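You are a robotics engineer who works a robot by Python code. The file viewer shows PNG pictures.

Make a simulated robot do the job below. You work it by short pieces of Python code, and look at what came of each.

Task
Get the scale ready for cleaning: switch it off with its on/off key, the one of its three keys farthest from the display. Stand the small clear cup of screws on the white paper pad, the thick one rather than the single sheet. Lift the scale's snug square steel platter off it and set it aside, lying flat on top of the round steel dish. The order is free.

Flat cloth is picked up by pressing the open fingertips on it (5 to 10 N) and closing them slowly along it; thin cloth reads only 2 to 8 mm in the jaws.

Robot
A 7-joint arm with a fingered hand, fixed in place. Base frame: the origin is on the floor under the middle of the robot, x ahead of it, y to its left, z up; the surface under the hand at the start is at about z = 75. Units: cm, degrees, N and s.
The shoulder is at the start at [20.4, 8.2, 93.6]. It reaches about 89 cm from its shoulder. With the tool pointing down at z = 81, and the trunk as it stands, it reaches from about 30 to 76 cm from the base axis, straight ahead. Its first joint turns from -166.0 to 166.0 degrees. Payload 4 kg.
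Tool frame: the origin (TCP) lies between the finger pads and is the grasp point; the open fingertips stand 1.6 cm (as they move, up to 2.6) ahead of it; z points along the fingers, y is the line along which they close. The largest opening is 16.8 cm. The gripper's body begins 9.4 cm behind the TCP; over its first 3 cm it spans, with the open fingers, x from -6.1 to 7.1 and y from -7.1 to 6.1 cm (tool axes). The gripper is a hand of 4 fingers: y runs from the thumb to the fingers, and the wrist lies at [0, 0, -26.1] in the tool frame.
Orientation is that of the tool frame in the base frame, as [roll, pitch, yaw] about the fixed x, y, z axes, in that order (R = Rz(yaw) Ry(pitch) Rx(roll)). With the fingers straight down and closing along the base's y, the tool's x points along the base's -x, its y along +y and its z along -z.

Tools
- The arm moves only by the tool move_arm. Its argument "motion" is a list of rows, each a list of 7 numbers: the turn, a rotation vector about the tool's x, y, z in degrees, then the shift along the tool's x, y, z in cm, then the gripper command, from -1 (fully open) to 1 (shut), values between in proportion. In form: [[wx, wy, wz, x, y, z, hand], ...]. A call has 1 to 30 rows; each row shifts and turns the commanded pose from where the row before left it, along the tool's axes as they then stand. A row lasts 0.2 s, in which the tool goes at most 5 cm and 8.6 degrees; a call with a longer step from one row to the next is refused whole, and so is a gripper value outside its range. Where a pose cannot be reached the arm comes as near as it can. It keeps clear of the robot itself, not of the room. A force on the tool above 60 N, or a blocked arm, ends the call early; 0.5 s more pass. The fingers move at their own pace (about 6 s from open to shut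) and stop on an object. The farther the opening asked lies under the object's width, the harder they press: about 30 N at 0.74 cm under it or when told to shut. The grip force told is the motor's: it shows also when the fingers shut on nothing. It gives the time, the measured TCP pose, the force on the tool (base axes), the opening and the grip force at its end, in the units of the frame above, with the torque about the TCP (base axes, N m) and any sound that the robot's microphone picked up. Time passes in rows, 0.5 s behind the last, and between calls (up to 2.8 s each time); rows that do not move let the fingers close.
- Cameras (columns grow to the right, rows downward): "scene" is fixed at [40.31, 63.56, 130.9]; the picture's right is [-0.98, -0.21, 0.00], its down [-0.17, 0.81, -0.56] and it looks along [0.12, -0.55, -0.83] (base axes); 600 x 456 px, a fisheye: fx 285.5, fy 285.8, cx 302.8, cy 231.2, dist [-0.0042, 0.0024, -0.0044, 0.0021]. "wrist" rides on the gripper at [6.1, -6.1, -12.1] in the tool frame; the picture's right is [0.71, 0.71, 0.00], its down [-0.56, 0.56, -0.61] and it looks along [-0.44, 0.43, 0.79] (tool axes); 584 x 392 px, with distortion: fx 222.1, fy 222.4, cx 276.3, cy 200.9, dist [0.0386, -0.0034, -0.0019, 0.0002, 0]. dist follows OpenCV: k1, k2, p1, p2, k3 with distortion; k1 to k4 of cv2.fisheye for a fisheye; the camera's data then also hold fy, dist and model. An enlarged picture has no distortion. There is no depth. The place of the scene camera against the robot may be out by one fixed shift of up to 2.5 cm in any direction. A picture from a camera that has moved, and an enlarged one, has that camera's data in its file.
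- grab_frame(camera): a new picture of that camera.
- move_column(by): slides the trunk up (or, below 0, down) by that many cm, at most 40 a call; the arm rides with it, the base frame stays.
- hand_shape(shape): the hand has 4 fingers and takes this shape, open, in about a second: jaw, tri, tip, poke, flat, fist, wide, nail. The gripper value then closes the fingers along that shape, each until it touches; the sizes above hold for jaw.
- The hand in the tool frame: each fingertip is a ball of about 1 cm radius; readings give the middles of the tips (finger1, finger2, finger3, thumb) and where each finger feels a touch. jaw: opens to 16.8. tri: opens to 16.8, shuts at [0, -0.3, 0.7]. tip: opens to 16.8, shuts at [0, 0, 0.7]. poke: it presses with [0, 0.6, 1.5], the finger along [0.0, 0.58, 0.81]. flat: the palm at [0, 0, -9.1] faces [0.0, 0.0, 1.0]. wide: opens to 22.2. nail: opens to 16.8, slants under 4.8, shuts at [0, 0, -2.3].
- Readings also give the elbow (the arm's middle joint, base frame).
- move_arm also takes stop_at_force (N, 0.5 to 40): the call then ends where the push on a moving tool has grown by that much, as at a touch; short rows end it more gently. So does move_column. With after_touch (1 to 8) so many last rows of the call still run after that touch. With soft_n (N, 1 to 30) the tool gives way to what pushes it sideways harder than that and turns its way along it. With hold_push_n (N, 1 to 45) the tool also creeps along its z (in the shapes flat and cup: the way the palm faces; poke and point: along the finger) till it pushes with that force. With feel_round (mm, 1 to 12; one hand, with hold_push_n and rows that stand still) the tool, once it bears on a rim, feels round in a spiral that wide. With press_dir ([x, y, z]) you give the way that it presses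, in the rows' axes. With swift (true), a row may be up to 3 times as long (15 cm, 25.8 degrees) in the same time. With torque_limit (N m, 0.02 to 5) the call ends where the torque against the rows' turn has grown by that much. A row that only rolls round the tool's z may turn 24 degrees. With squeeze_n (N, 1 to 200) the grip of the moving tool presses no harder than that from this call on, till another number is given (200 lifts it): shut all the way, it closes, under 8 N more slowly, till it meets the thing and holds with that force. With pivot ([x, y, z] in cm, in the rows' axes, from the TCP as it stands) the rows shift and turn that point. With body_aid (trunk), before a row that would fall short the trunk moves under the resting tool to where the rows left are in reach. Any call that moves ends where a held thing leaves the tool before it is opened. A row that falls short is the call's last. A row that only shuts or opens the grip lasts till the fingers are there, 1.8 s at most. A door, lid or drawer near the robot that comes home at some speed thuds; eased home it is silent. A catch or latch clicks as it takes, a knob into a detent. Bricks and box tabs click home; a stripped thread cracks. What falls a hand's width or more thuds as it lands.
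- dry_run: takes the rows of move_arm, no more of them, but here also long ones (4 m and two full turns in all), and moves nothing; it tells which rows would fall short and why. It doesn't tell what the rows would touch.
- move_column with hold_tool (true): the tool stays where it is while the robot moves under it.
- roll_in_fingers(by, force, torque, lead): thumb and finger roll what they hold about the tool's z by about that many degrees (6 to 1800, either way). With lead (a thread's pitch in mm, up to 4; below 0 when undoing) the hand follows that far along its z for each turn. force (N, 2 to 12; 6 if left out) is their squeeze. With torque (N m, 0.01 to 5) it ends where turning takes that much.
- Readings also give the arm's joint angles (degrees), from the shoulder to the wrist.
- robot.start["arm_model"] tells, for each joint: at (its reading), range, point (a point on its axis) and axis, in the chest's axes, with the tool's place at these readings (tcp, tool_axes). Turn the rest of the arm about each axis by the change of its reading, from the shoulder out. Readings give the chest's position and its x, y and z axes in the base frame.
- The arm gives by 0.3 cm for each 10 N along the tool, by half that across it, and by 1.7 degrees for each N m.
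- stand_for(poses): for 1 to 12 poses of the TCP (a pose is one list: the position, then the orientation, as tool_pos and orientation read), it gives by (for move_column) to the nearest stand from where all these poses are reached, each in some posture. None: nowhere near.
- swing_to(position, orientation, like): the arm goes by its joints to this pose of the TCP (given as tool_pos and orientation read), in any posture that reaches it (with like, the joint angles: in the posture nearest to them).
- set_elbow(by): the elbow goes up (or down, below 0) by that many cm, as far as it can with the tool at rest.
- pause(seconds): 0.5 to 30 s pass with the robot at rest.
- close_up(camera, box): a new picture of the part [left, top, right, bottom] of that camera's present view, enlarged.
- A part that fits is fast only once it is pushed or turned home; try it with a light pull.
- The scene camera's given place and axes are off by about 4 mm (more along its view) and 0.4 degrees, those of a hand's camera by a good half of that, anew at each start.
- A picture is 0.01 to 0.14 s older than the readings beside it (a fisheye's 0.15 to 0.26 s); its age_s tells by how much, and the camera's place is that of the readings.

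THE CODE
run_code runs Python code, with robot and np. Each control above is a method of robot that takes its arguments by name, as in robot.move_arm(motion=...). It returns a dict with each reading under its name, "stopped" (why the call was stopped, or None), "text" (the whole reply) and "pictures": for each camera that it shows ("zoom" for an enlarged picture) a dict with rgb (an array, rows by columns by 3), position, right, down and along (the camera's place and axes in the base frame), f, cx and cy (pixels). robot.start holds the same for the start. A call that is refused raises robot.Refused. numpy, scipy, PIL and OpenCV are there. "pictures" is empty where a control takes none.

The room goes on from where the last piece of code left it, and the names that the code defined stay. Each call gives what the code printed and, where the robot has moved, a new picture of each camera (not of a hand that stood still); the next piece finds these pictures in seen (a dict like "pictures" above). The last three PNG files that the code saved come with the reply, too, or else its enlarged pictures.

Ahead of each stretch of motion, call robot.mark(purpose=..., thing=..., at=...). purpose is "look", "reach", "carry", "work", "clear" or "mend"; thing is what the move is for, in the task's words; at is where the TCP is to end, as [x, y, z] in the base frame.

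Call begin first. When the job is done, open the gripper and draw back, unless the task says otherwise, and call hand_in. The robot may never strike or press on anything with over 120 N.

Request:
begin()

```text
The code runs in /workdir/runs/start0.
clock: 0.0
tool_pos: [34.79, 39.07, 105.4]
orientation: [179.9, 0.0, 179.9]
ft_force: [0.4, 0.6, -0.7]
wrist_torque: [0.0, 0.0, -0.01]
gripper_width: 16.8
finger_force: 0.0
shape: jaw
fingertips: [[9.27, -0.04, 0.6], [0.02, 9.27, 0.71], [-9.37, -0.02, 0.67], [-0.01, -9.34, 0.7]]
joint angles: [-29.7, -34.8, 4.0, 85.1, -2.6, 90.9, -23.0]
elbow: [22.89, 13.27, 127.28]
trunk travel left (down, up): [-49.9, 9.1]
chest position: [0.02, 0.01, 101.56]
chest axes: [[1.0, 0.0, 0.0], [0.0, 1.0, -0.0002], [0.0, 0.0002, 1.0]]
at 0 s; pictures: scene, wrist
```

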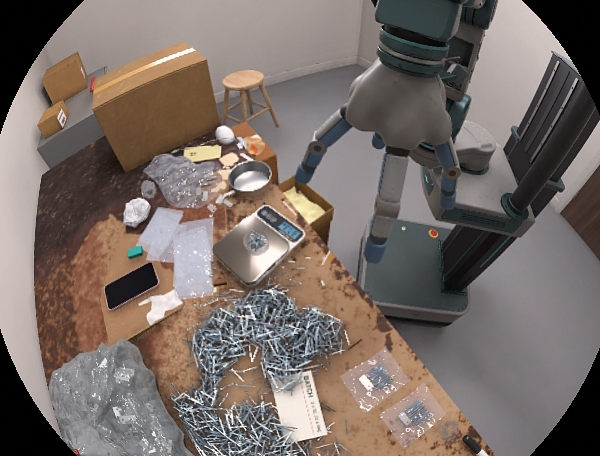

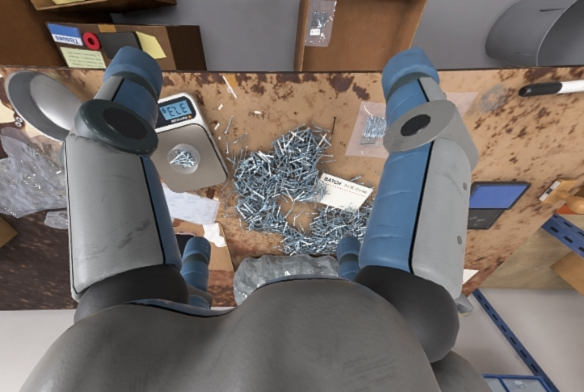

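```python
import numpy as np, cv2, os
from PIL import Image
print(robot.start.keys())
print(robot.start['text'])
print(robot.start['arm_model'])
for k,v in robot.start['pictures'].items():
    print(k,{a:b for a,b in v.items() if a!='rgb'})
z1=robot.close_up(camera='scene',box=[205,195,315,295])
z2=robot.close_up(camera='scene',box=[120,195,240,305])
z3=robot.close_up(camera='scene',box=[205,135,295,215])
for z in (z1,z2,z3):
    print(z['text']); print({a:b for a,b in z['pictures']['zoom'].items() if a!='rgb'}, z['pictures']['zoom']['rgb'].shape)
```

```text
dict_keys(['stopped', 'text', 'clock', 'tool_pos', 'orientation', 'ft_force', 'wrist_torque', 'gripper_width', 'finger_force', 'shape', 'fingertips', 'joint angles', 'elbow', 'trunk travel left (down, up)', 'chest position', 'chest axes', 'pictures', 'arm_model'])
clock: 0.0
tool_pos: [34.79, 39.07, 105.4]
orientation: [179.9, 0.0, 179.9]
ft_force: [0.4, 0.6, -0.7]
wrist_torque: [0.0, 0.0, -0.01]
gripper_width: 16.8
finger_force: 0.0
shape: jaw
fingertips: [[9.27, -0.04, 0.6], [0.02, 9.27, 0.71], [-9.37, -0.02, 0.67], [-0.01, -9.34, 0.7]]
joint angles: [-29.7, -34.8, 4.0, 85.1, -2.6, 90.9, -23.0]
elbow: [22.89, 13.27, 127.28]
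trunk travel left (down, up): [-49.9, 9.1]
chest position: [0.02, 0.01, 101.56]
chest axes: [[1.0, 0.0, 0.0], [0.0, 1.0, -0.0002], [0.0, 0.0002, 1.0]]
{'at': [-29.68, -34.78, 4.02, 85.09, -2.55, 90.89, -22.98], 'range': [[-164.0, 164.0], [-135.0, 135.0], [-84.0, 118.0], [2.0, 147.0], [-84.0, 84.0], [-115.0, 115.0], [-172.0, 172.0]], 'point': [[6.0, -0.01, -15.97], [20.42, 8.2, -7.97], [20.42, 8.2, 0.01], [22.76, 13.09, 25.92], [31.85, 32.12, 29.85], [34.78, 39.02, 29.97], [34.78, 39.02, 22.97]], 'axis': [[0.0, 0.0002, -1.0], [0.0, 0.0002, -1.0], [-0.9023, 0.4311, 0.0001], [-0.9023, 0.4311, 0.0001], [0.0067, 0.0143, -0.9999], [-0.9206, 0.3905, -0.0006], [0.0007, 0.0, -1.0]], 'slides': [False, False, False, False, False, False, False], 'tcp': [34.8, 39.01, 3.89], 'tool_axes': [[-1.0, 0.0001, -0.0007], [0.0001, 1.0, 0.0], [0.0007, 0.0, -1.0]]}
scene {'position': array([ 40.31,  63.56, 130.9 ]), 'right': array([-0.978 , -0.2087,  0.    ]), 'down': array([-0.1728,  0.81  , -0.5603]), 'along': array([ 0.1169, -0.548 , -0.8283]), 'f': 285.5, 'cx': 302.8, 'cy': 231.2, 'fy': 285.8, 'dist': array([-0.0042,  0.0024, -0.0044,  0.0021]), 'model': 'fisheye', 'age_s': 0.164}
wrist {'position': array([ 28.65,  32.89, 117.48]), 'right': array([-7.065e-01,  7.077e-01, -7.000e-04]), 'down': array([0.5576, 0.5574, 0.6151]), 'along': array([ 0.4357,  0.4342, -0.7885]), 'f': 222.1, 'cx': 276.3, 'cy': 200.9, 'fy': 222.4, 'dist': array([ 0.0386, -0.0034, -0.0019,  0.0002,  0.    ]), 'model': 'radial', 'age_s': 0.051}
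5.16 times; it has an f, cx and cy of its own
{'position': array([ 40.31,  63.56, 130.9 ]), 'right': array([-0.978 , -0.2087,  0.    ]), 'down': array([-0.1728,  0.81  , -0.5603]), 'along': array([ 0.1169, -0.548 , -0.8283]), 'f': 1474.6, 'cx': 535.7, 'cy': 223.2, 'age_s': 0.164} (600, 600, 3)
3.86 times; it has an f, cx and cy of its own
{'position': array([ 40.31,  63.56, 130.9 ]), 'right': array([-0.978 , -0.2087,  0.    ]), 'down': array([-0.1728,  0.81  , -0.5603]), 'along': array([ 0.1169, -0.548 , -0.8283]), 'f': 1103.1, 'cx': 847.0, 'cy': 210.8, 'age_s': 0.164} (600, 600, 3)
6.10 times; it has an f, cx and cy of its own
{'position': array([ 40.31,  63.56, 130.9 ]), 'right': array([-0.978 , -0.2087,  0.    ]), 'down': array([-0.1728,  0.81  , -0.5603]), 'along': array([ 0.1169, -0.548 , -0.8283]), 'f': 1741.2, 'cx': 647.7, 'cy': 667.6, 'age_s': 0.164} (600, 600, 3)
at 0 s; pictures: 002_zoom.png, 003_zoom.png, 004_zoom.png
```

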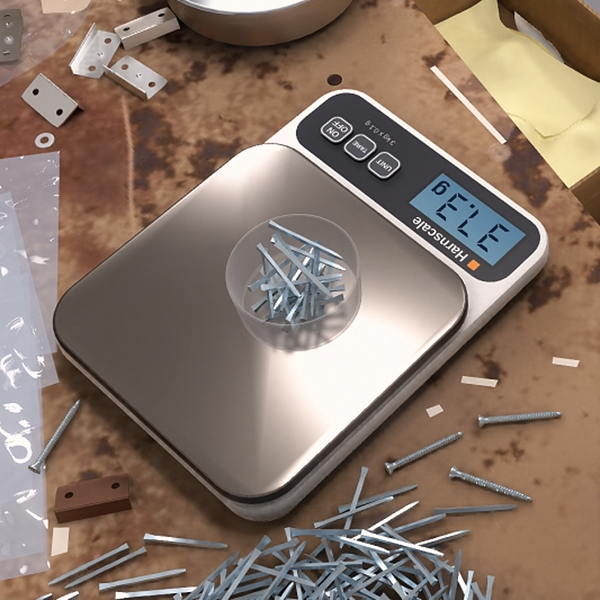

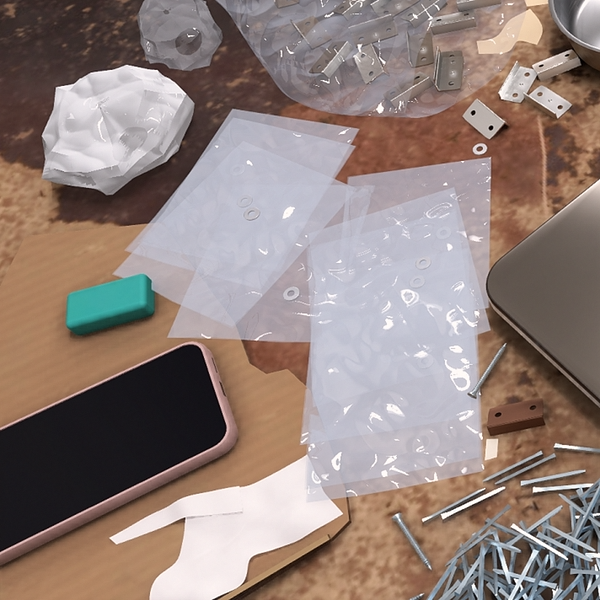

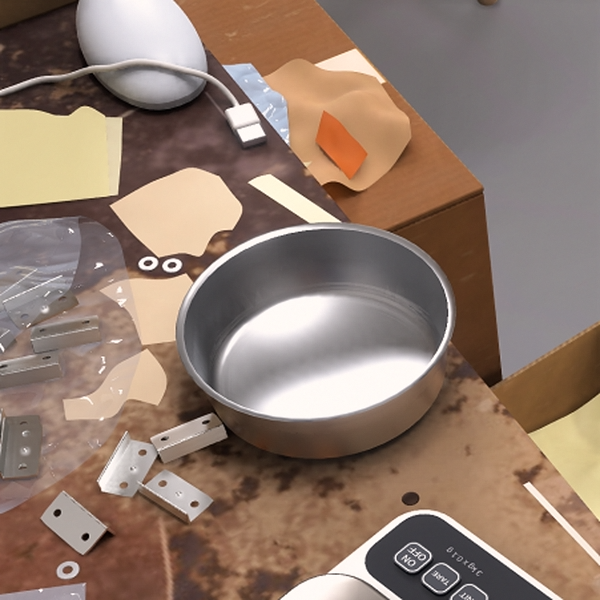

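```python
z4=robot.close_up(camera='scene',box=[245,350,355,455])
z5=robot.close_up(camera='wrist',box=[295,150,395,230])
z6=robot.close_up(camera='wrist',box=[130,80,250,200])
for z in (z4,z5,z6):
    print(z['text']); print({a:b for a,b in z['pictures']['zoom'].items() if a!='rgb'}, z['pictures']['zoom']['rgb'].shape)
```

```text
3.64 times; it has an f, cx and cy of its own
{'position': array([ 40.31,  63.56, 130.9 ]), 'right': array([-0.978 , -0.2087,  0.    ]), 'down': array([-0.1728,  0.81  , -0.5603]), 'along': array([ 0.1169, -0.548 , -0.8283]), 'f': 1040.0, 'cx': 313.7, 'cy': -459.6, 'age_s': 0.164} (600, 600, 3)
4.91 times; it has an f, cx and cy of its own
{'position': array([ 28.65,  32.89, 117.48]), 'right': array([-7.065e-01,  7.077e-01, -7.000e-04]), 'down': array([0.5576, 0.5574, 0.6151]), 'along': array([ 0.4357,  0.4342, -0.7885]), 'f': 1089.9, 'cx': -42.0, 'cy': 248.7, 'age_s': 0.051} (391, 584, 3)
3.31 times; it has an f, cx and cy of its own
{'position': array([ 28.65,  32.89, 117.48]), 'right': array([-7.065e-01,  7.077e-01, -7.000e-04]), 'down': array([0.5576, 0.5574, 0.6151]), 'along': array([ 0.4357,  0.4342, -0.7885]), 'f': 734.7, 'cx': 573.2, 'cy': 393.8, 'age_s': 0.051} (391, 584, 3)
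at 0 s; pictures: 005_zoom.png, 006_zoom.png, 007_zoom.png
```

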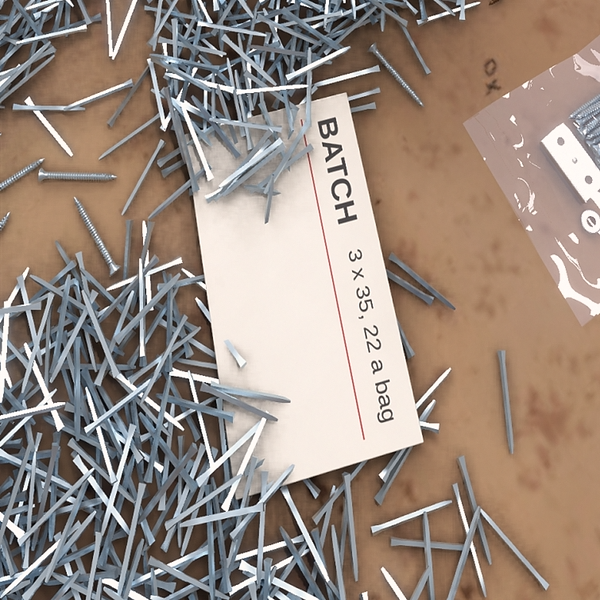

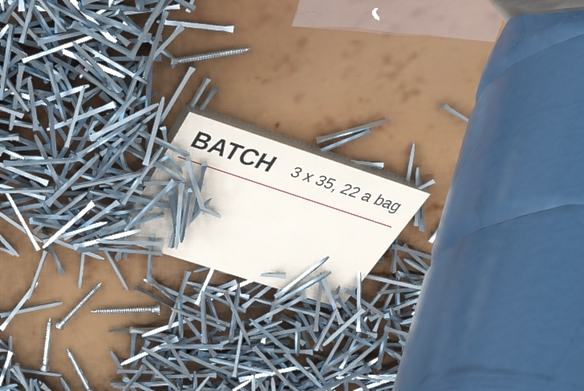

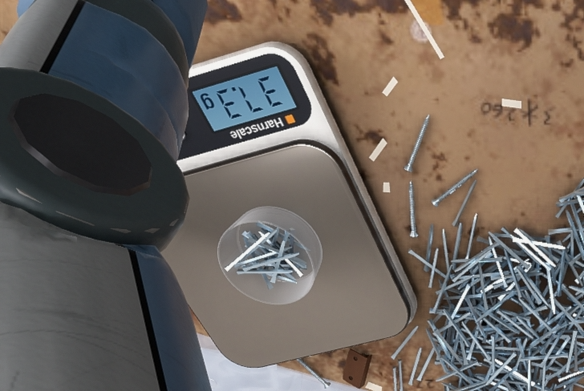

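```python
z7=robot.close_up(camera='wrist',box=[400,50,584,300])
z8=robot.close_up(camera='scene',box=[330,320,510,456])
z9=robot.close_up(camera='wrist',box=[0,40,240,300])
```

```text
at 0 s; pictures: 008_zoom.png, 009_zoom.png, 010_zoom.png
```

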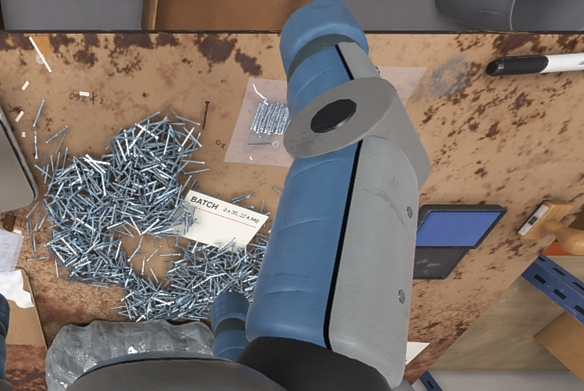

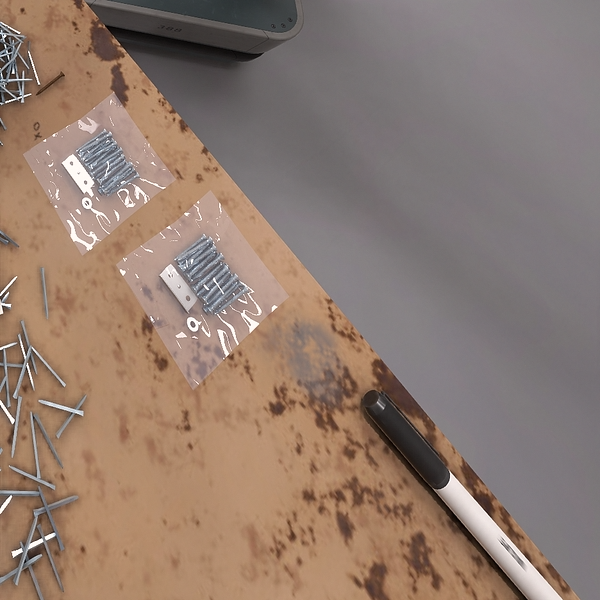

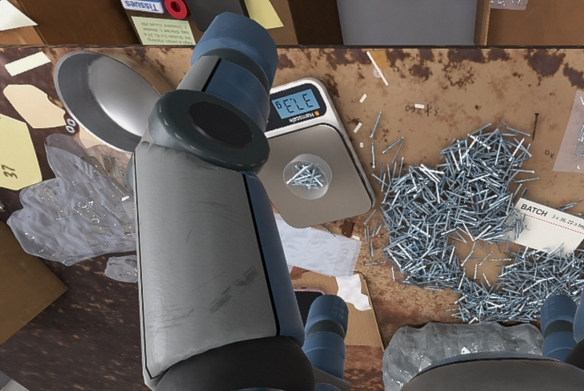

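```python
from scipy.spatial.transform import Rotation as Rot
from scipy.optimize import least_squares
np.set_printoptions(precision=2,suppress=True,linewidth=160)
def cam(z): return z['pictures']['zoom']
def ray(c,u,v):
    f=c['f']; fy=c.get('fy',f)
    K=np.array([[f,0,c['cx']],[0,fy,c['cy']],[0,0,1]])
    p=np.array([[[u,v]]],float)
    if c.get('model')=='fisheye': x,y=cv2.fisheye.undistortPoints(p,K,np.array(c['dist']))[0,0]
    elif 'dist' in c and c['dist'] is not None: x,y=cv2.undistortPoints(p,K,np.array(c['dist']))[0,0]
    else: x,y=(u-c['cx'])/f,(v-c['cy'])/fy
    d=x*c['right']+y*c['down']+c['along']
    return np.array(c['position'],float),d/np.linalg.norm(d)
def onz(c,u,v,z,sh=np.zeros(3)):
    o,d=ray(c,u,v); o=o+sh
    return o+d*(z-o[2])/d[2]
def proj(c,P,sh=np.zeros(3)):
    P=np.atleast_2d(P)-c['position']-sh
    X=np.stack([P@c['right'],P@c['down'],P@c['along']],1)
    f=c['f']; fy=c.get('fy',f)
    K=np.array([[f,0,c['cx']],[0,fy,c['cy']],[0,0,1]])
    if c.get('model')=='fisheye': return cv2.fisheye.projectPoints(X[None],np.zeros(3),np.zeros(3),K,np.array(c['dist']))[0][0]
    D=np.array(c['dist']) if c.get('dist') is not None else np.zeros(5)
    return cv2.projectPoints(X,np.zeros(3),np.zeros(3),K,D)[0][:,0]
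def tri(rays):
    A=np.zeros((3,3));b=np.zeros(3)
    for o,d in rays:
        M=np.eye(3)-np.outer(d,d);A+=M;b+=M@o
    P=np.linalg.solve(A,b)
    return P,[round(float(np.linalg.norm(np.cross(P-o,d))),2) for o,d in rays]
S0=robot.start['pictures']['scene'];W0=robot.start['pictures']['wrist']
pairs={'orange':(cam(z1),(473,265.5),cam(z6),(290,119)),
'padA':(cam(z4),(346,93),cam(z5),(189.5,112)),
'padB':(cam(z4),(423,442),cam(z5),(428,194)),
'redend':(cam(z4),(364,439),cam(z5),(391,227)),
'scrap1':(cam(z1),(565.5,362),cam(z6),(390,86)),
'scrap2':(cam(z1),(479.5,381),cam(z6),(378,149.5)),
'scrap3':(cam(z1),(434.5,411),cam(z6),(386.5,187)),
}
for k,(c1,p1,c2,p2) in pairs.items():
    print(k,tri([ray(c1,*p1),ray(c2,*p2)]),onz(c1,*p1,75),onz(c2,*p2,75))
za=robot.close_up(camera='scene',box=[280,120,480,280])
zb=robot.close_up(camera='wrist',box=[440,245,510,305])
```

```text
orange (array([49.62, 30.65, 76.22]), [0.73, 0.73]) [50.47 29.41 75.  ] [49.49 30.93 75.  ]
padA (array([39.57, 57.64, 75.57]), [0.51, 0.51]) [40.05 57.4  75.  ] [39.23 58.14 75.  ]
padB (array([34.25, 69.24, 75.44]), [0.34, 0.34]) [34.54 69.19 75.  ] [33.99 69.76 75.  ]
redend (array([36.57, 69.67, 75.48]), [0.4, 0.4]) [36.92 69.6  75.  ] [36.28 70.24 75.  ]
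scrap1 (array([44.83, 33.59, 74.66]), [0.72, 0.72]) [45.44 33.36 75.  ] [44.01 33.87 75.  ]
scrap2 (array([48.28, 35.23, 74.57]), [0.71, 0.71]) [48.85 35.03 75.  ] [47.39 35.49 75.  ]
scrap3 (array([49.84, 36.98, 74.48]), [0.7, 0.7]) [50.38 36.81 75.  ] [48.9 37.2 75. ]
at 0 s; pictures: 011_zoom.png, 012_zoom.png
```

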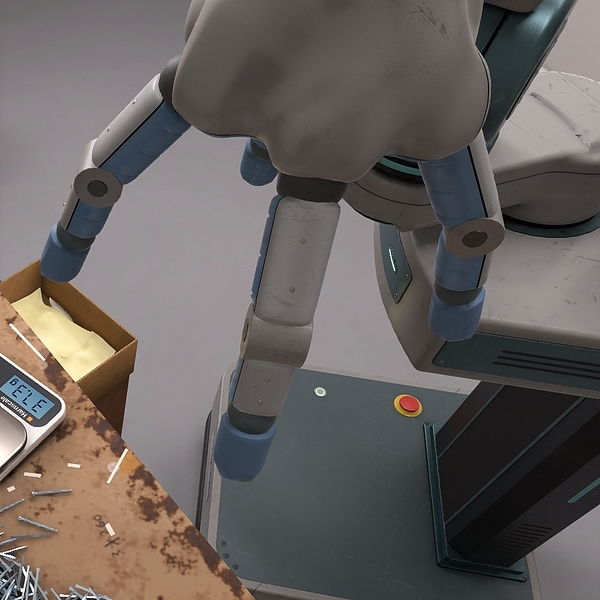

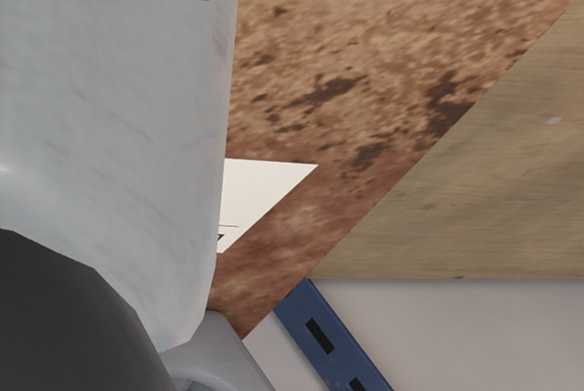

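```python
def Rm(o): return Rot.from_euler('xyz',o,degrees=True).as_matrix()
st=robot.start
tips=np.array(st['tool_pos'])+np.array(st['fingertips'])@Rm(st['orientation']).T
print(tips); print(proj(cam(za),tips))
print('sheet',onz(cam(zb),318,165,75))
def save(name,img,scale=1,box=None,pts=(),lines=()):
    im=np.array(img).copy()
    x0=y0=0
    if box: x0,y0,x1,y1=box; im=im[y0:y1,x0:x1]
    im=cv2.resize(im,None,fx=scale,fy=scale,interpolation=cv2.INTER_CUBIC)
    T=lambda p:(int(round((p[0]-x0+.5)*scale-.5)),int(round((p[1]-y0+.5)*scale-.5)))
    for p in pts: cv2.drawMarker(im,T(p),(255,0,0),cv2.MARKER_CROSS,9,1)
    for L in lines:
        for a,b in zip(L[:-1],L[1:]): cv2.line(im,T(a),T(b),(0,255,0),1,cv2.LINE_AA)
    Image.fromarray(im).save(name)
save('a.png',cam(za)['rgb'],2,[0,100,520,500],pts=proj(cam(za),tips))
zc=robot.close_up(camera='scene',box=[270,225,350,305])
zd=robot.close_up(camera='wrist',box=[190,65,280,145])
save('b.png',cam(zc)['rgb'],1.5);save('c.png',cam(zd)['rgb'],2)
```

```text
[[ 25.52  39.05 104.8 ]
 [ 34.79  48.34 104.71]
 [ 44.16  39.03 104.73]
 [ 34.78  29.73 104.68]]
[[474.83 342.03]
 [265.76 478.27]
 [ 86.3  282.16]
 [281.9  188.93]]
sheet [ 27.3  119.77  75.  ]
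at 0 s; pictures: a.png, b.png, c.png
```

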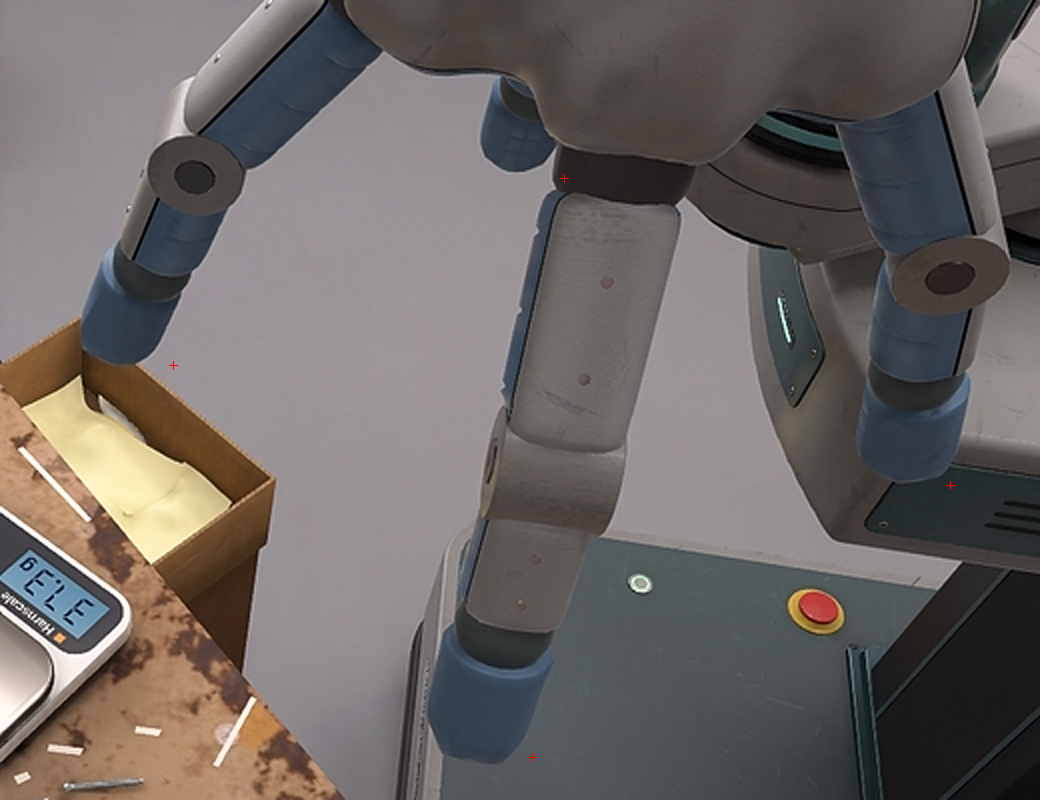

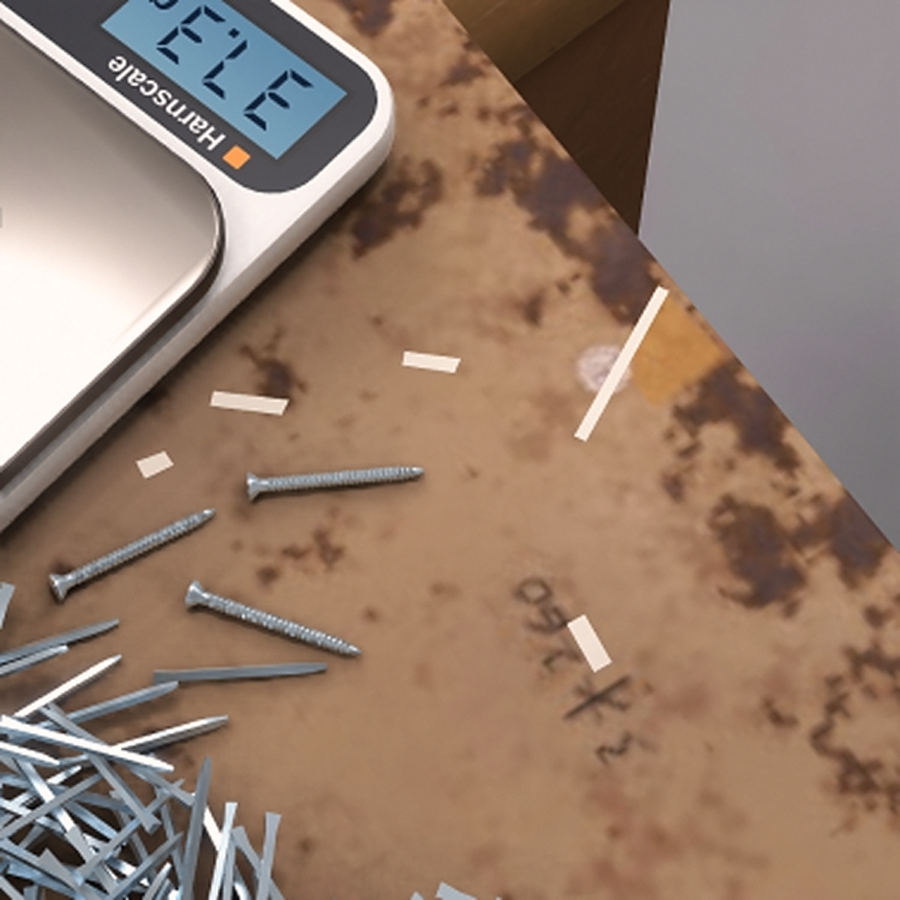

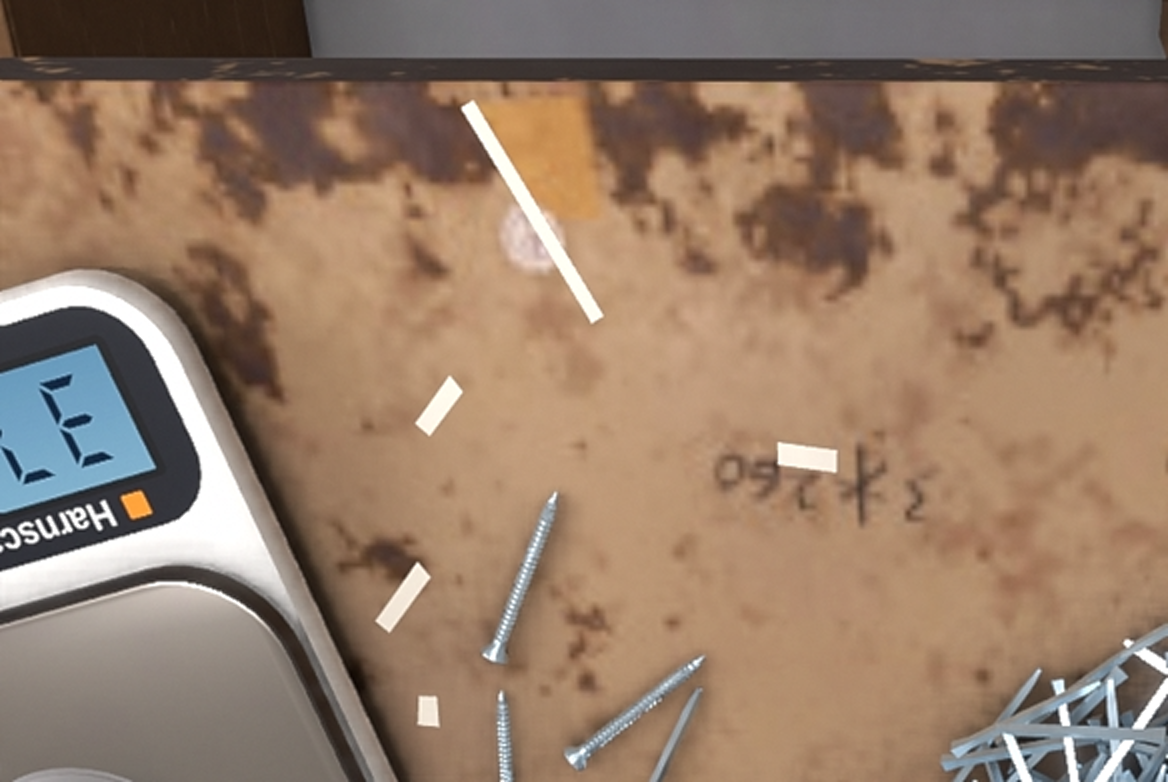

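```python
def corr(c,p):
    c=dict(c); R=Rot.from_rotvec(np.radians(p[3:6])).as_matrix()
    c['position']=c['position']+p[:3]
    for k in('right','down','along'): c[k]=R@c[k]
    return c
def corrw(c,p): # in camera axes
    c=dict(c); A=np.stack([c['right'],c['down'],c['along']],1)
    c['position']=c['position']+A@p[:3]; A=A@Rot.from_rotvec(np.radians(p[3:6])).as_matrix()
    c['right'],c['down'],c['along']=A.T
    return c
u=lambda p,s:((p[0]+.5)/s-.5,(p[1]+.5)/s-.5)
tab=[(cam(zc),u((431,362),1.5),cam(zd),u((439,405.5),2)),
(cam(zc),u((249,403),1.5),cam(zd),u((403,597),2)),
(cam(zc),u((155,464.5),1.5),cam(zd),u((428,711),2)),
(cam(zc),u((589,643),1.5),cam(zd),u((807,457),2)),
(cam(zc),u((580,437.5),1.5),cam(zd),u((598,320),2)),
(cam(zc),u((662.5,289),1.5),cam(zd),u((467,103),2))]
oth=[pairs[k] for k in('orange','padA','padB','redend')]+[(cam(zc),u((347,93),1.5),cam(zd),u((97,344),2)),(cam(zc),u((279,158),1.5),cam(zd),u((157,470),2))]
tippx=np.array([(912/2,100+432/2),(487/2,100+712/2),(124/2,100+322/2),(518/2,100+135/2)])
def res(x):
    ps,pw,zt=x[:6],x[6:12],x[12]
    r=list(((proj(corr(cam(za),ps),tips)-tippx)/2.5).ravel())
    for i,(c1,p1,c2,p2) in enumerate(tab+oth):
        a=corr(c1,ps);b=corrw(c2,pw)
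        P,_=tri([ray(a,*p1),ray(b,*p2)])
        r+=list((proj(a,P)[0]-p1)/1)+list((proj(b,P)[0]-p2)/1)
        if i<len(tab): r.append((P[2]-zt)/.05)
    r+=list(ps[:3]/1.5)+list(ps[3:]/.3)+list(pw[:3]/.2)+list(pw[3:]/.2)+[(zt-75)/.4]
    return np.array(r)
sol=least_squares(res,np.r_[np.zeros(12),75]);print(sol.x,sol.cost);print(sol.fun[:8])
PS,PW,ZT=sol.x[:6],sol.x[6:12],sol.x[12]
for (c1,p1,c2,p2) in tab+oth: print(tri([ray(corr(c1,PS),*p1),ray(corrw(c2,PW),*p2)]))
ze=robot.close_up(camera='scene',box=[210,205,295,290])
zf=robot.close_up(camera='wrist',box=[150,120,235,195])
save('a.png',cam(ze)['rgb'],2);save('b.png',cam(zf)['rgb'],2)
```

```text
[-1.08  0.27 -1.1  -0.14 -0.07 -0.58  0.01  0.    0.05 -0.02  0.12 -0.1  74.96] 5.598660086580187
[-0.13  0.55 -0.45 -0.39 -0.13  0.08  0.89  0.01]
(array([44.03, 33.97, 74.96]), [0.01, 0.01])
(array([47.4 , 35.6 , 74.95]), [0.0, 0.0])
(array([48.91, 37.3 , 74.97]), [0.0, 0.0])
(array([39.96, 39.32, 74.96]), [0.0, 0.0])
(array([40.82, 35.09, 75.02]), [0.01, 0.01])
(array([39.73, 31.37, 74.93]), [0.0, 0.0])
(array([48.63, 31.12, 76.73]), [0.01, 0.01])
(array([38.98, 57.75, 75.78]), [0.0, 0.0])
(array([33.79, 69.19, 75.73]), [0.02, 0.02])
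(array([36.06, 69.57, 75.83]), [0.02, 0.02])
(array([46.72, 29.16, 76.79]), [0.01, 0.01])
(array([47.74, 31.06, 76.92]), [0.01, 0.01])
at 0 s; pictures: a.png, b.png
```

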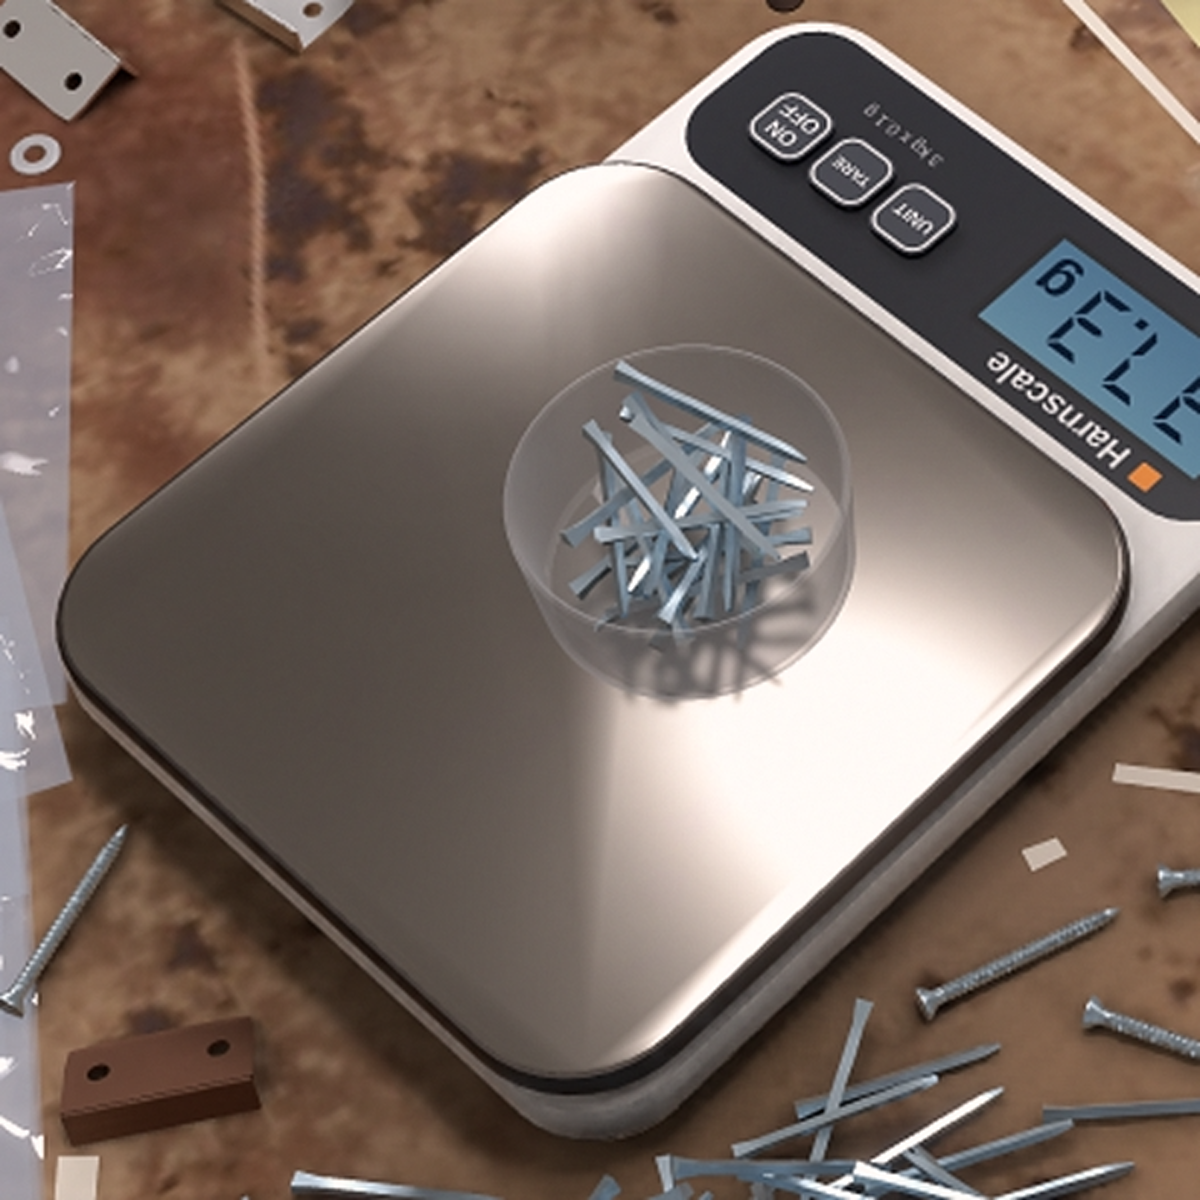

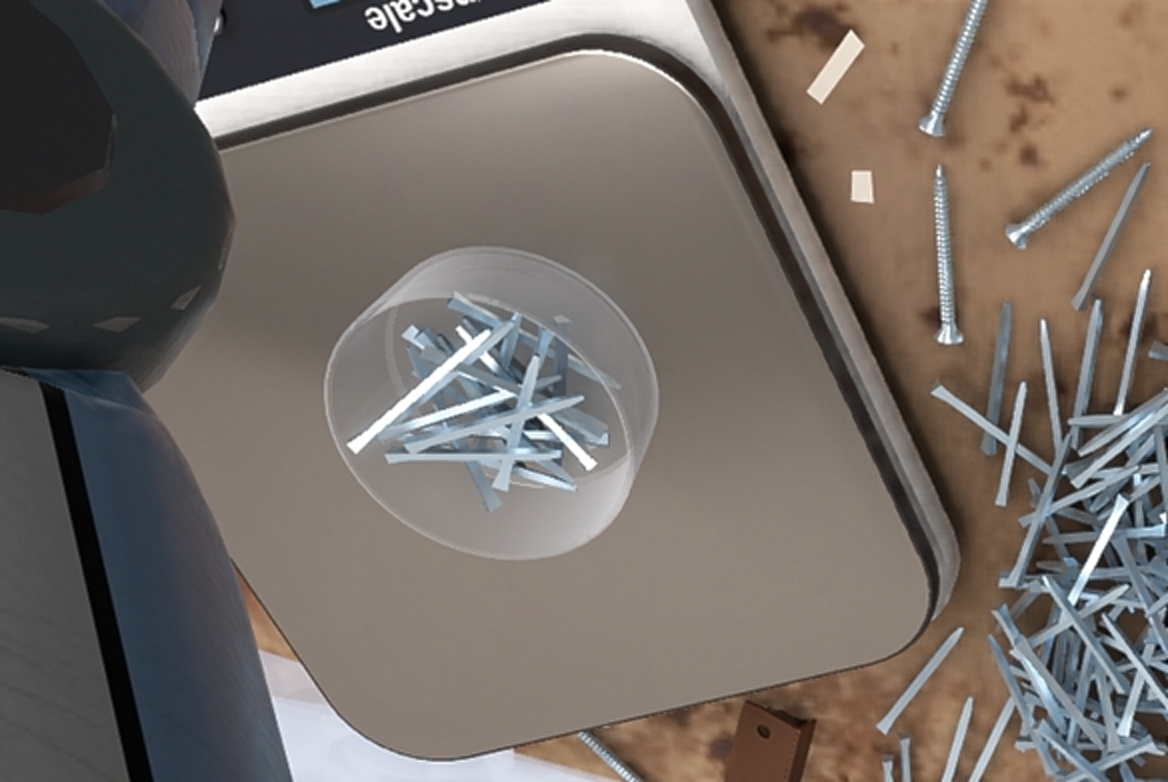

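```python
CE=corr(cam(ze),PS);CF=corrw(cam(zf),PW)
def U(L,s): return [u(p,s) for p in L]
def fitcircle(obs,x0,z=None):
    def r(x):
        zz=x[3] if z is None else z
        return [np.linalg.norm(onz(c,*p,zz)[:2]-x[:2])-x[2] for c,L in obs for p in L]
    s=least_squares(r,x0); return s.x,np.abs(s.fun).max()
def circ(x,n=60):
    t=np.linspace(0,2*np.pi,n);return np.stack([x[0]+x[2]*np.cos(t),x[1]+x[2]*np.sin(t),np.full(n,x[3])],1)
top=[(CE,U([(503,505),(690,343),(853,480),(665,633),(560,392),(800,380),(545,592),(800,582)],2)),(CF,U([(325,393),(440,297),(633,462),(520,560),(380,505),(590,540),(575,355)],2))]
ct,e=fitcircle(top,[55,30,2.5,80]);print('cup top',ct,e)
bot=[(CE,U([(700,699),(620,683),(800,665),(845,610),(565,640)],2)),(CF,U([(487,246),(560,262),(630,325),(658,395),(420,265)],2))]
cb,e=fitcircle(bot,[55,30,2.5,78]);print('cup bot',cb,e)
def rrsd(p,x):
    c,s=np.cos(np.radians(x[2])),np.sin(np.radians(x[2]));d=p[:2]-x[:2]
    q=np.abs([c*d[0]+s*d[1],-s*d[0]+c*d[1]])-np.array([x[3],x[4]])+x[5]
    return np.linalg.norm(np.maximum(q,0))+min(max(q),0)-x[5]
def rr(x,z=None):
    P=[]
    for k,(sx,sy) in enumerate([(1,1),(-1,1),(-1,-1),(1,-1)]):
        for t in np.linspace(0,np.pi/2,8)+k*np.pi/2: P.append([sx*(x[3]-x[5])+x[5]*np.cos(t),sy*(x[4]-x[5])+x[5]*np.sin(t)])
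    P=np.array(P+P[:1]);c,s=np.cos(np.radians(x[2])),np.sin(np.radians(x[2]))
    return np.c_[P@np.array([[c,s],[-s,c]])+x[:2],np.full(len(P),x[6] if z is None else z)]
pl=[(CE,U([(100,545),(300,377),(520,197),(620,163),(700,192),(900,340),(1080,482),(1124,560),(1090,640),(900,822),(700,1015),(580,1075),(500,1050),(300,877),(100,697),(62,620)],2)),
(CF,U([(230,150),(400,100),(540,60),(600,49),(700,103),(800,300),(900,508),(930,600),(885,659),(700,701),(500,750),(430,760),(340,712),(260,597)],2))]
s=least_squares(lambda x:[rrsd(onz(c,*p,x[6]),x) for c,L in pl for p in L],[56,31,60,6,6,1.5,77.5]);PL=s.x;print('platter',PL,s.fun)
zg=robot.close_up(camera='wrist',box=[0,62,100,150])
save('a.png',CE['rgb'],2,lines=[proj(CE,circ(ct)),proj(CE,circ(cb)),proj(CE,rr(PL))])
save('b.png',cam(zg)['rgb'],2)
save('c.png',cam(z3)['rgb'],3,[160,200,480,480])
for k,p in {'on':(791,125),'tare':(851,172),'unit':(914,218)}.items(): print(k,onz(CE,*u(p,2),76.95))
```

```text
cup top [55.07 34.72  2.65 80.06] 0.09028149106746142
cup bot [54.99 34.71  2.49 77.79] 0.08752032043469127
platter [56.57 35.33 60.47  6.48  6.61  2.03 77.58] [-0.03  0.02  0.04  0.04  0.04  0.08 -0.01 -0.    0.04  0.03  0.03  0.03 -0.02  0.04  0.04  0.03 -0.03 -0.03 -0.04 -0.02 -0.03 -0.02 -0.02 -0.05  0.02 -0.05
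 -0.03 -0.01 -0.03 -0.04]
on [56.26 25.32 76.95]
tare [54.96 26.11 76.95]
unit [53.63 26.86 76.95]
at 0 s; pictures: a.png, b.png, c.png
```

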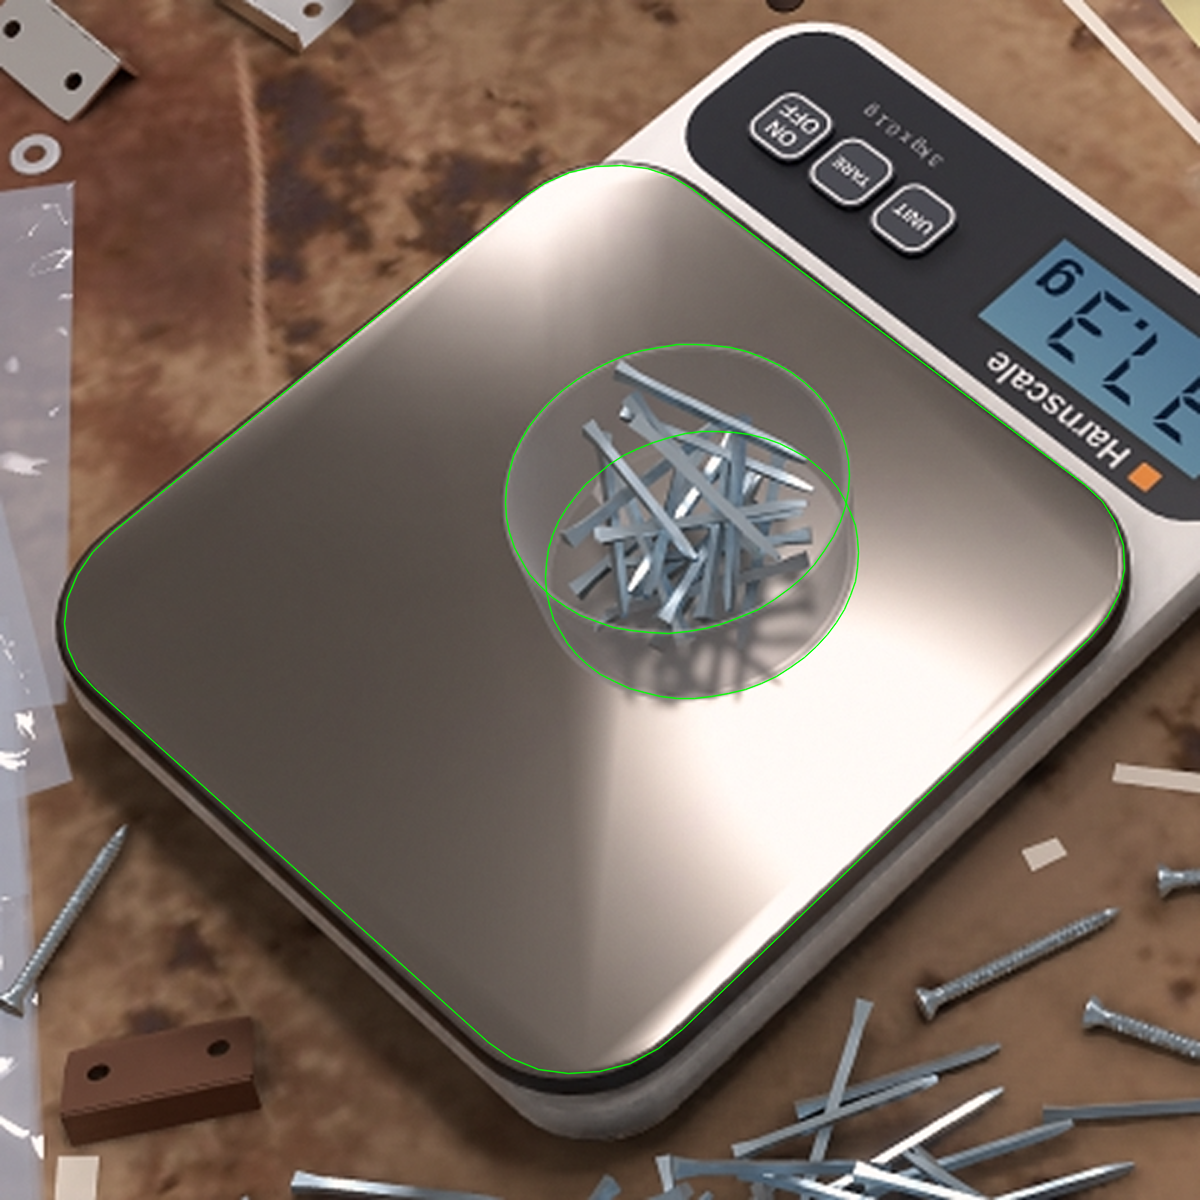

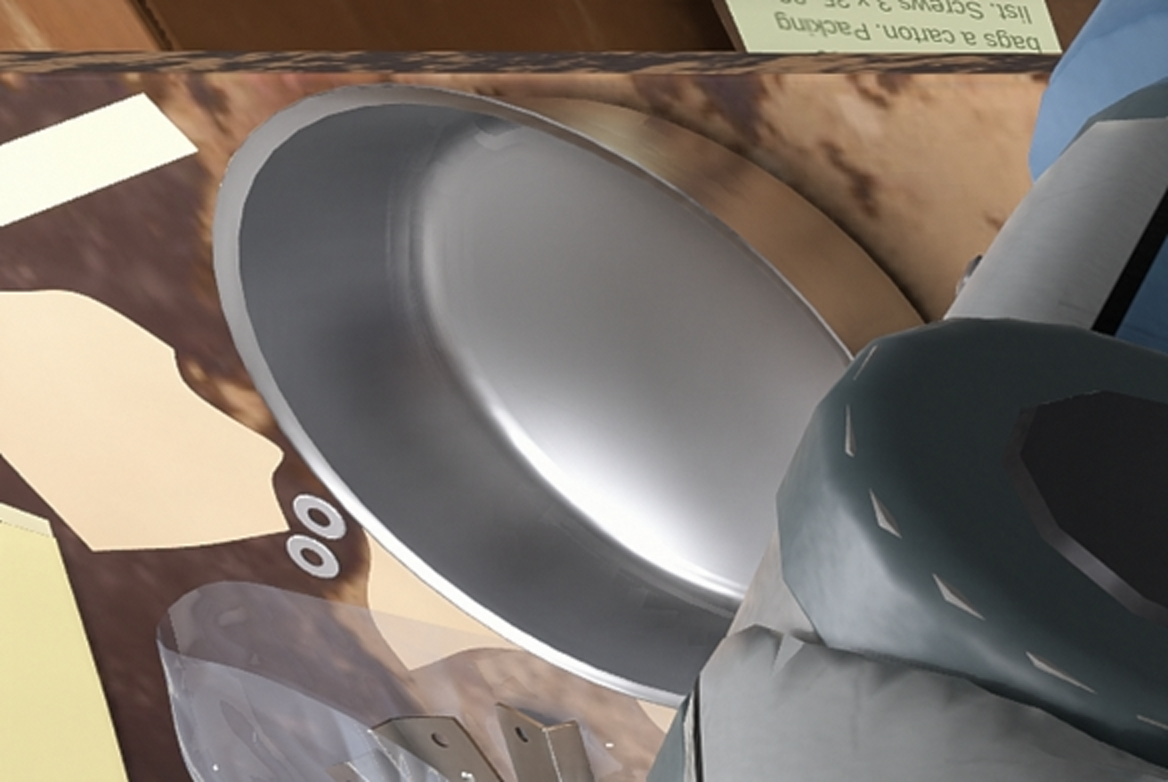

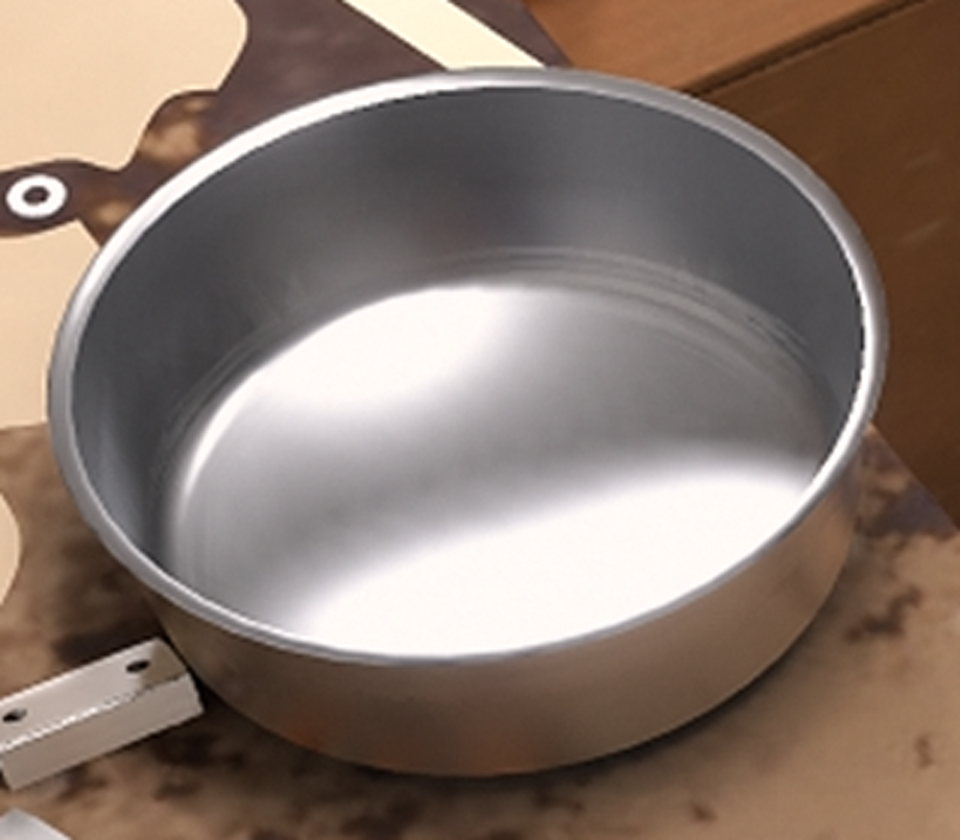

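```python
C3=corr(cam(z3),PS);CG=corrw(cam(zg),PW)
o3=lambda L:[(160+u(p,3)[0],200+u(p,3)[1]) for p in L]
dish=[(C3,o3([(48,395),(100,250),(250,125),(500,67),(750,125),(860,235),(889,340),(840,487),(650,622),(420,668),(200,620),(90,520)])),
(CG,U([(213,240),(240,145),(370,85),(520,108),(700,203),(840,340),(660,703),(500,640),(350,520),(250,385)],2))]
DI,e=fitcircle(dish,[62,12,6,79]);print(DI,e)
print(tri([ray(C3,*o3([(37,196)])[0]),ray(CG,*u((319,517),2))]))
def ortho(c,cx,cy,z,half,ppc=40):
    n=int(2*half*ppc); g=(np.arange(n)-n/2)/ppc
    X,Y=np.meshgrid(cx+g,cy-g); P=np.c_[X.ravel(),Y.ravel(),np.full(n*n,z)]
    q=proj(c,P).astype(np.float32)
    im=cv2.remap(np.array(c['rgb']),q[:,0].reshape(n,n),q[:,1].reshape(n,n),cv2.INTER_CUBIC)
    for k in range(int(np.ceil(cx-half)),int(cx+half)+1):
        x=int((k-cx)*ppc+n/2);cv2.line(im,(x,0),(x,10),(255,0,0),1);cv2.putText(im,str(k),(x-8,22),0,.4,(255,0,0))
    for k in range(int(np.ceil(cy-half)),int(cy+half)+1):
        y=int(-(k-cy)*ppc+n/2);cv2.line(im,(0,y),(10,y),(255,0,0),1);cv2.putText(im,str(k),(12,y+4),0,.4,(255,0,0))
    return im,(lambda p:(int((p[0]-cx)*ppc+n/2),int(-(p[1]-cy)*ppc+n/2)))
im,T=ortho(corr(cam(z4),PS),39,64,75.78,10);cv2.circle(im,T((38.6,65.1)),100,(0,200,0),1);Image.fromarray(im).save('a.png')
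im,T=ortho(corrw(cam(z5),PW),39,64,75.78,10);cv2.circle(im,T((38.6,65.1)),100,(0,200,0),1);Image.fromarray(im).save('b.png')
im,T=ortho(corr(S0,PS),58,35,75,42,12);Image.fromarray(im).save('c.png')
```

```text
[63.11 15.16  5.77 78.46] 0.12054262396611382
(array([72.03, 10.12, 75.11]), [0.01, 0.01])
at 0 s; pictures: a.png, b.png, c.png
```

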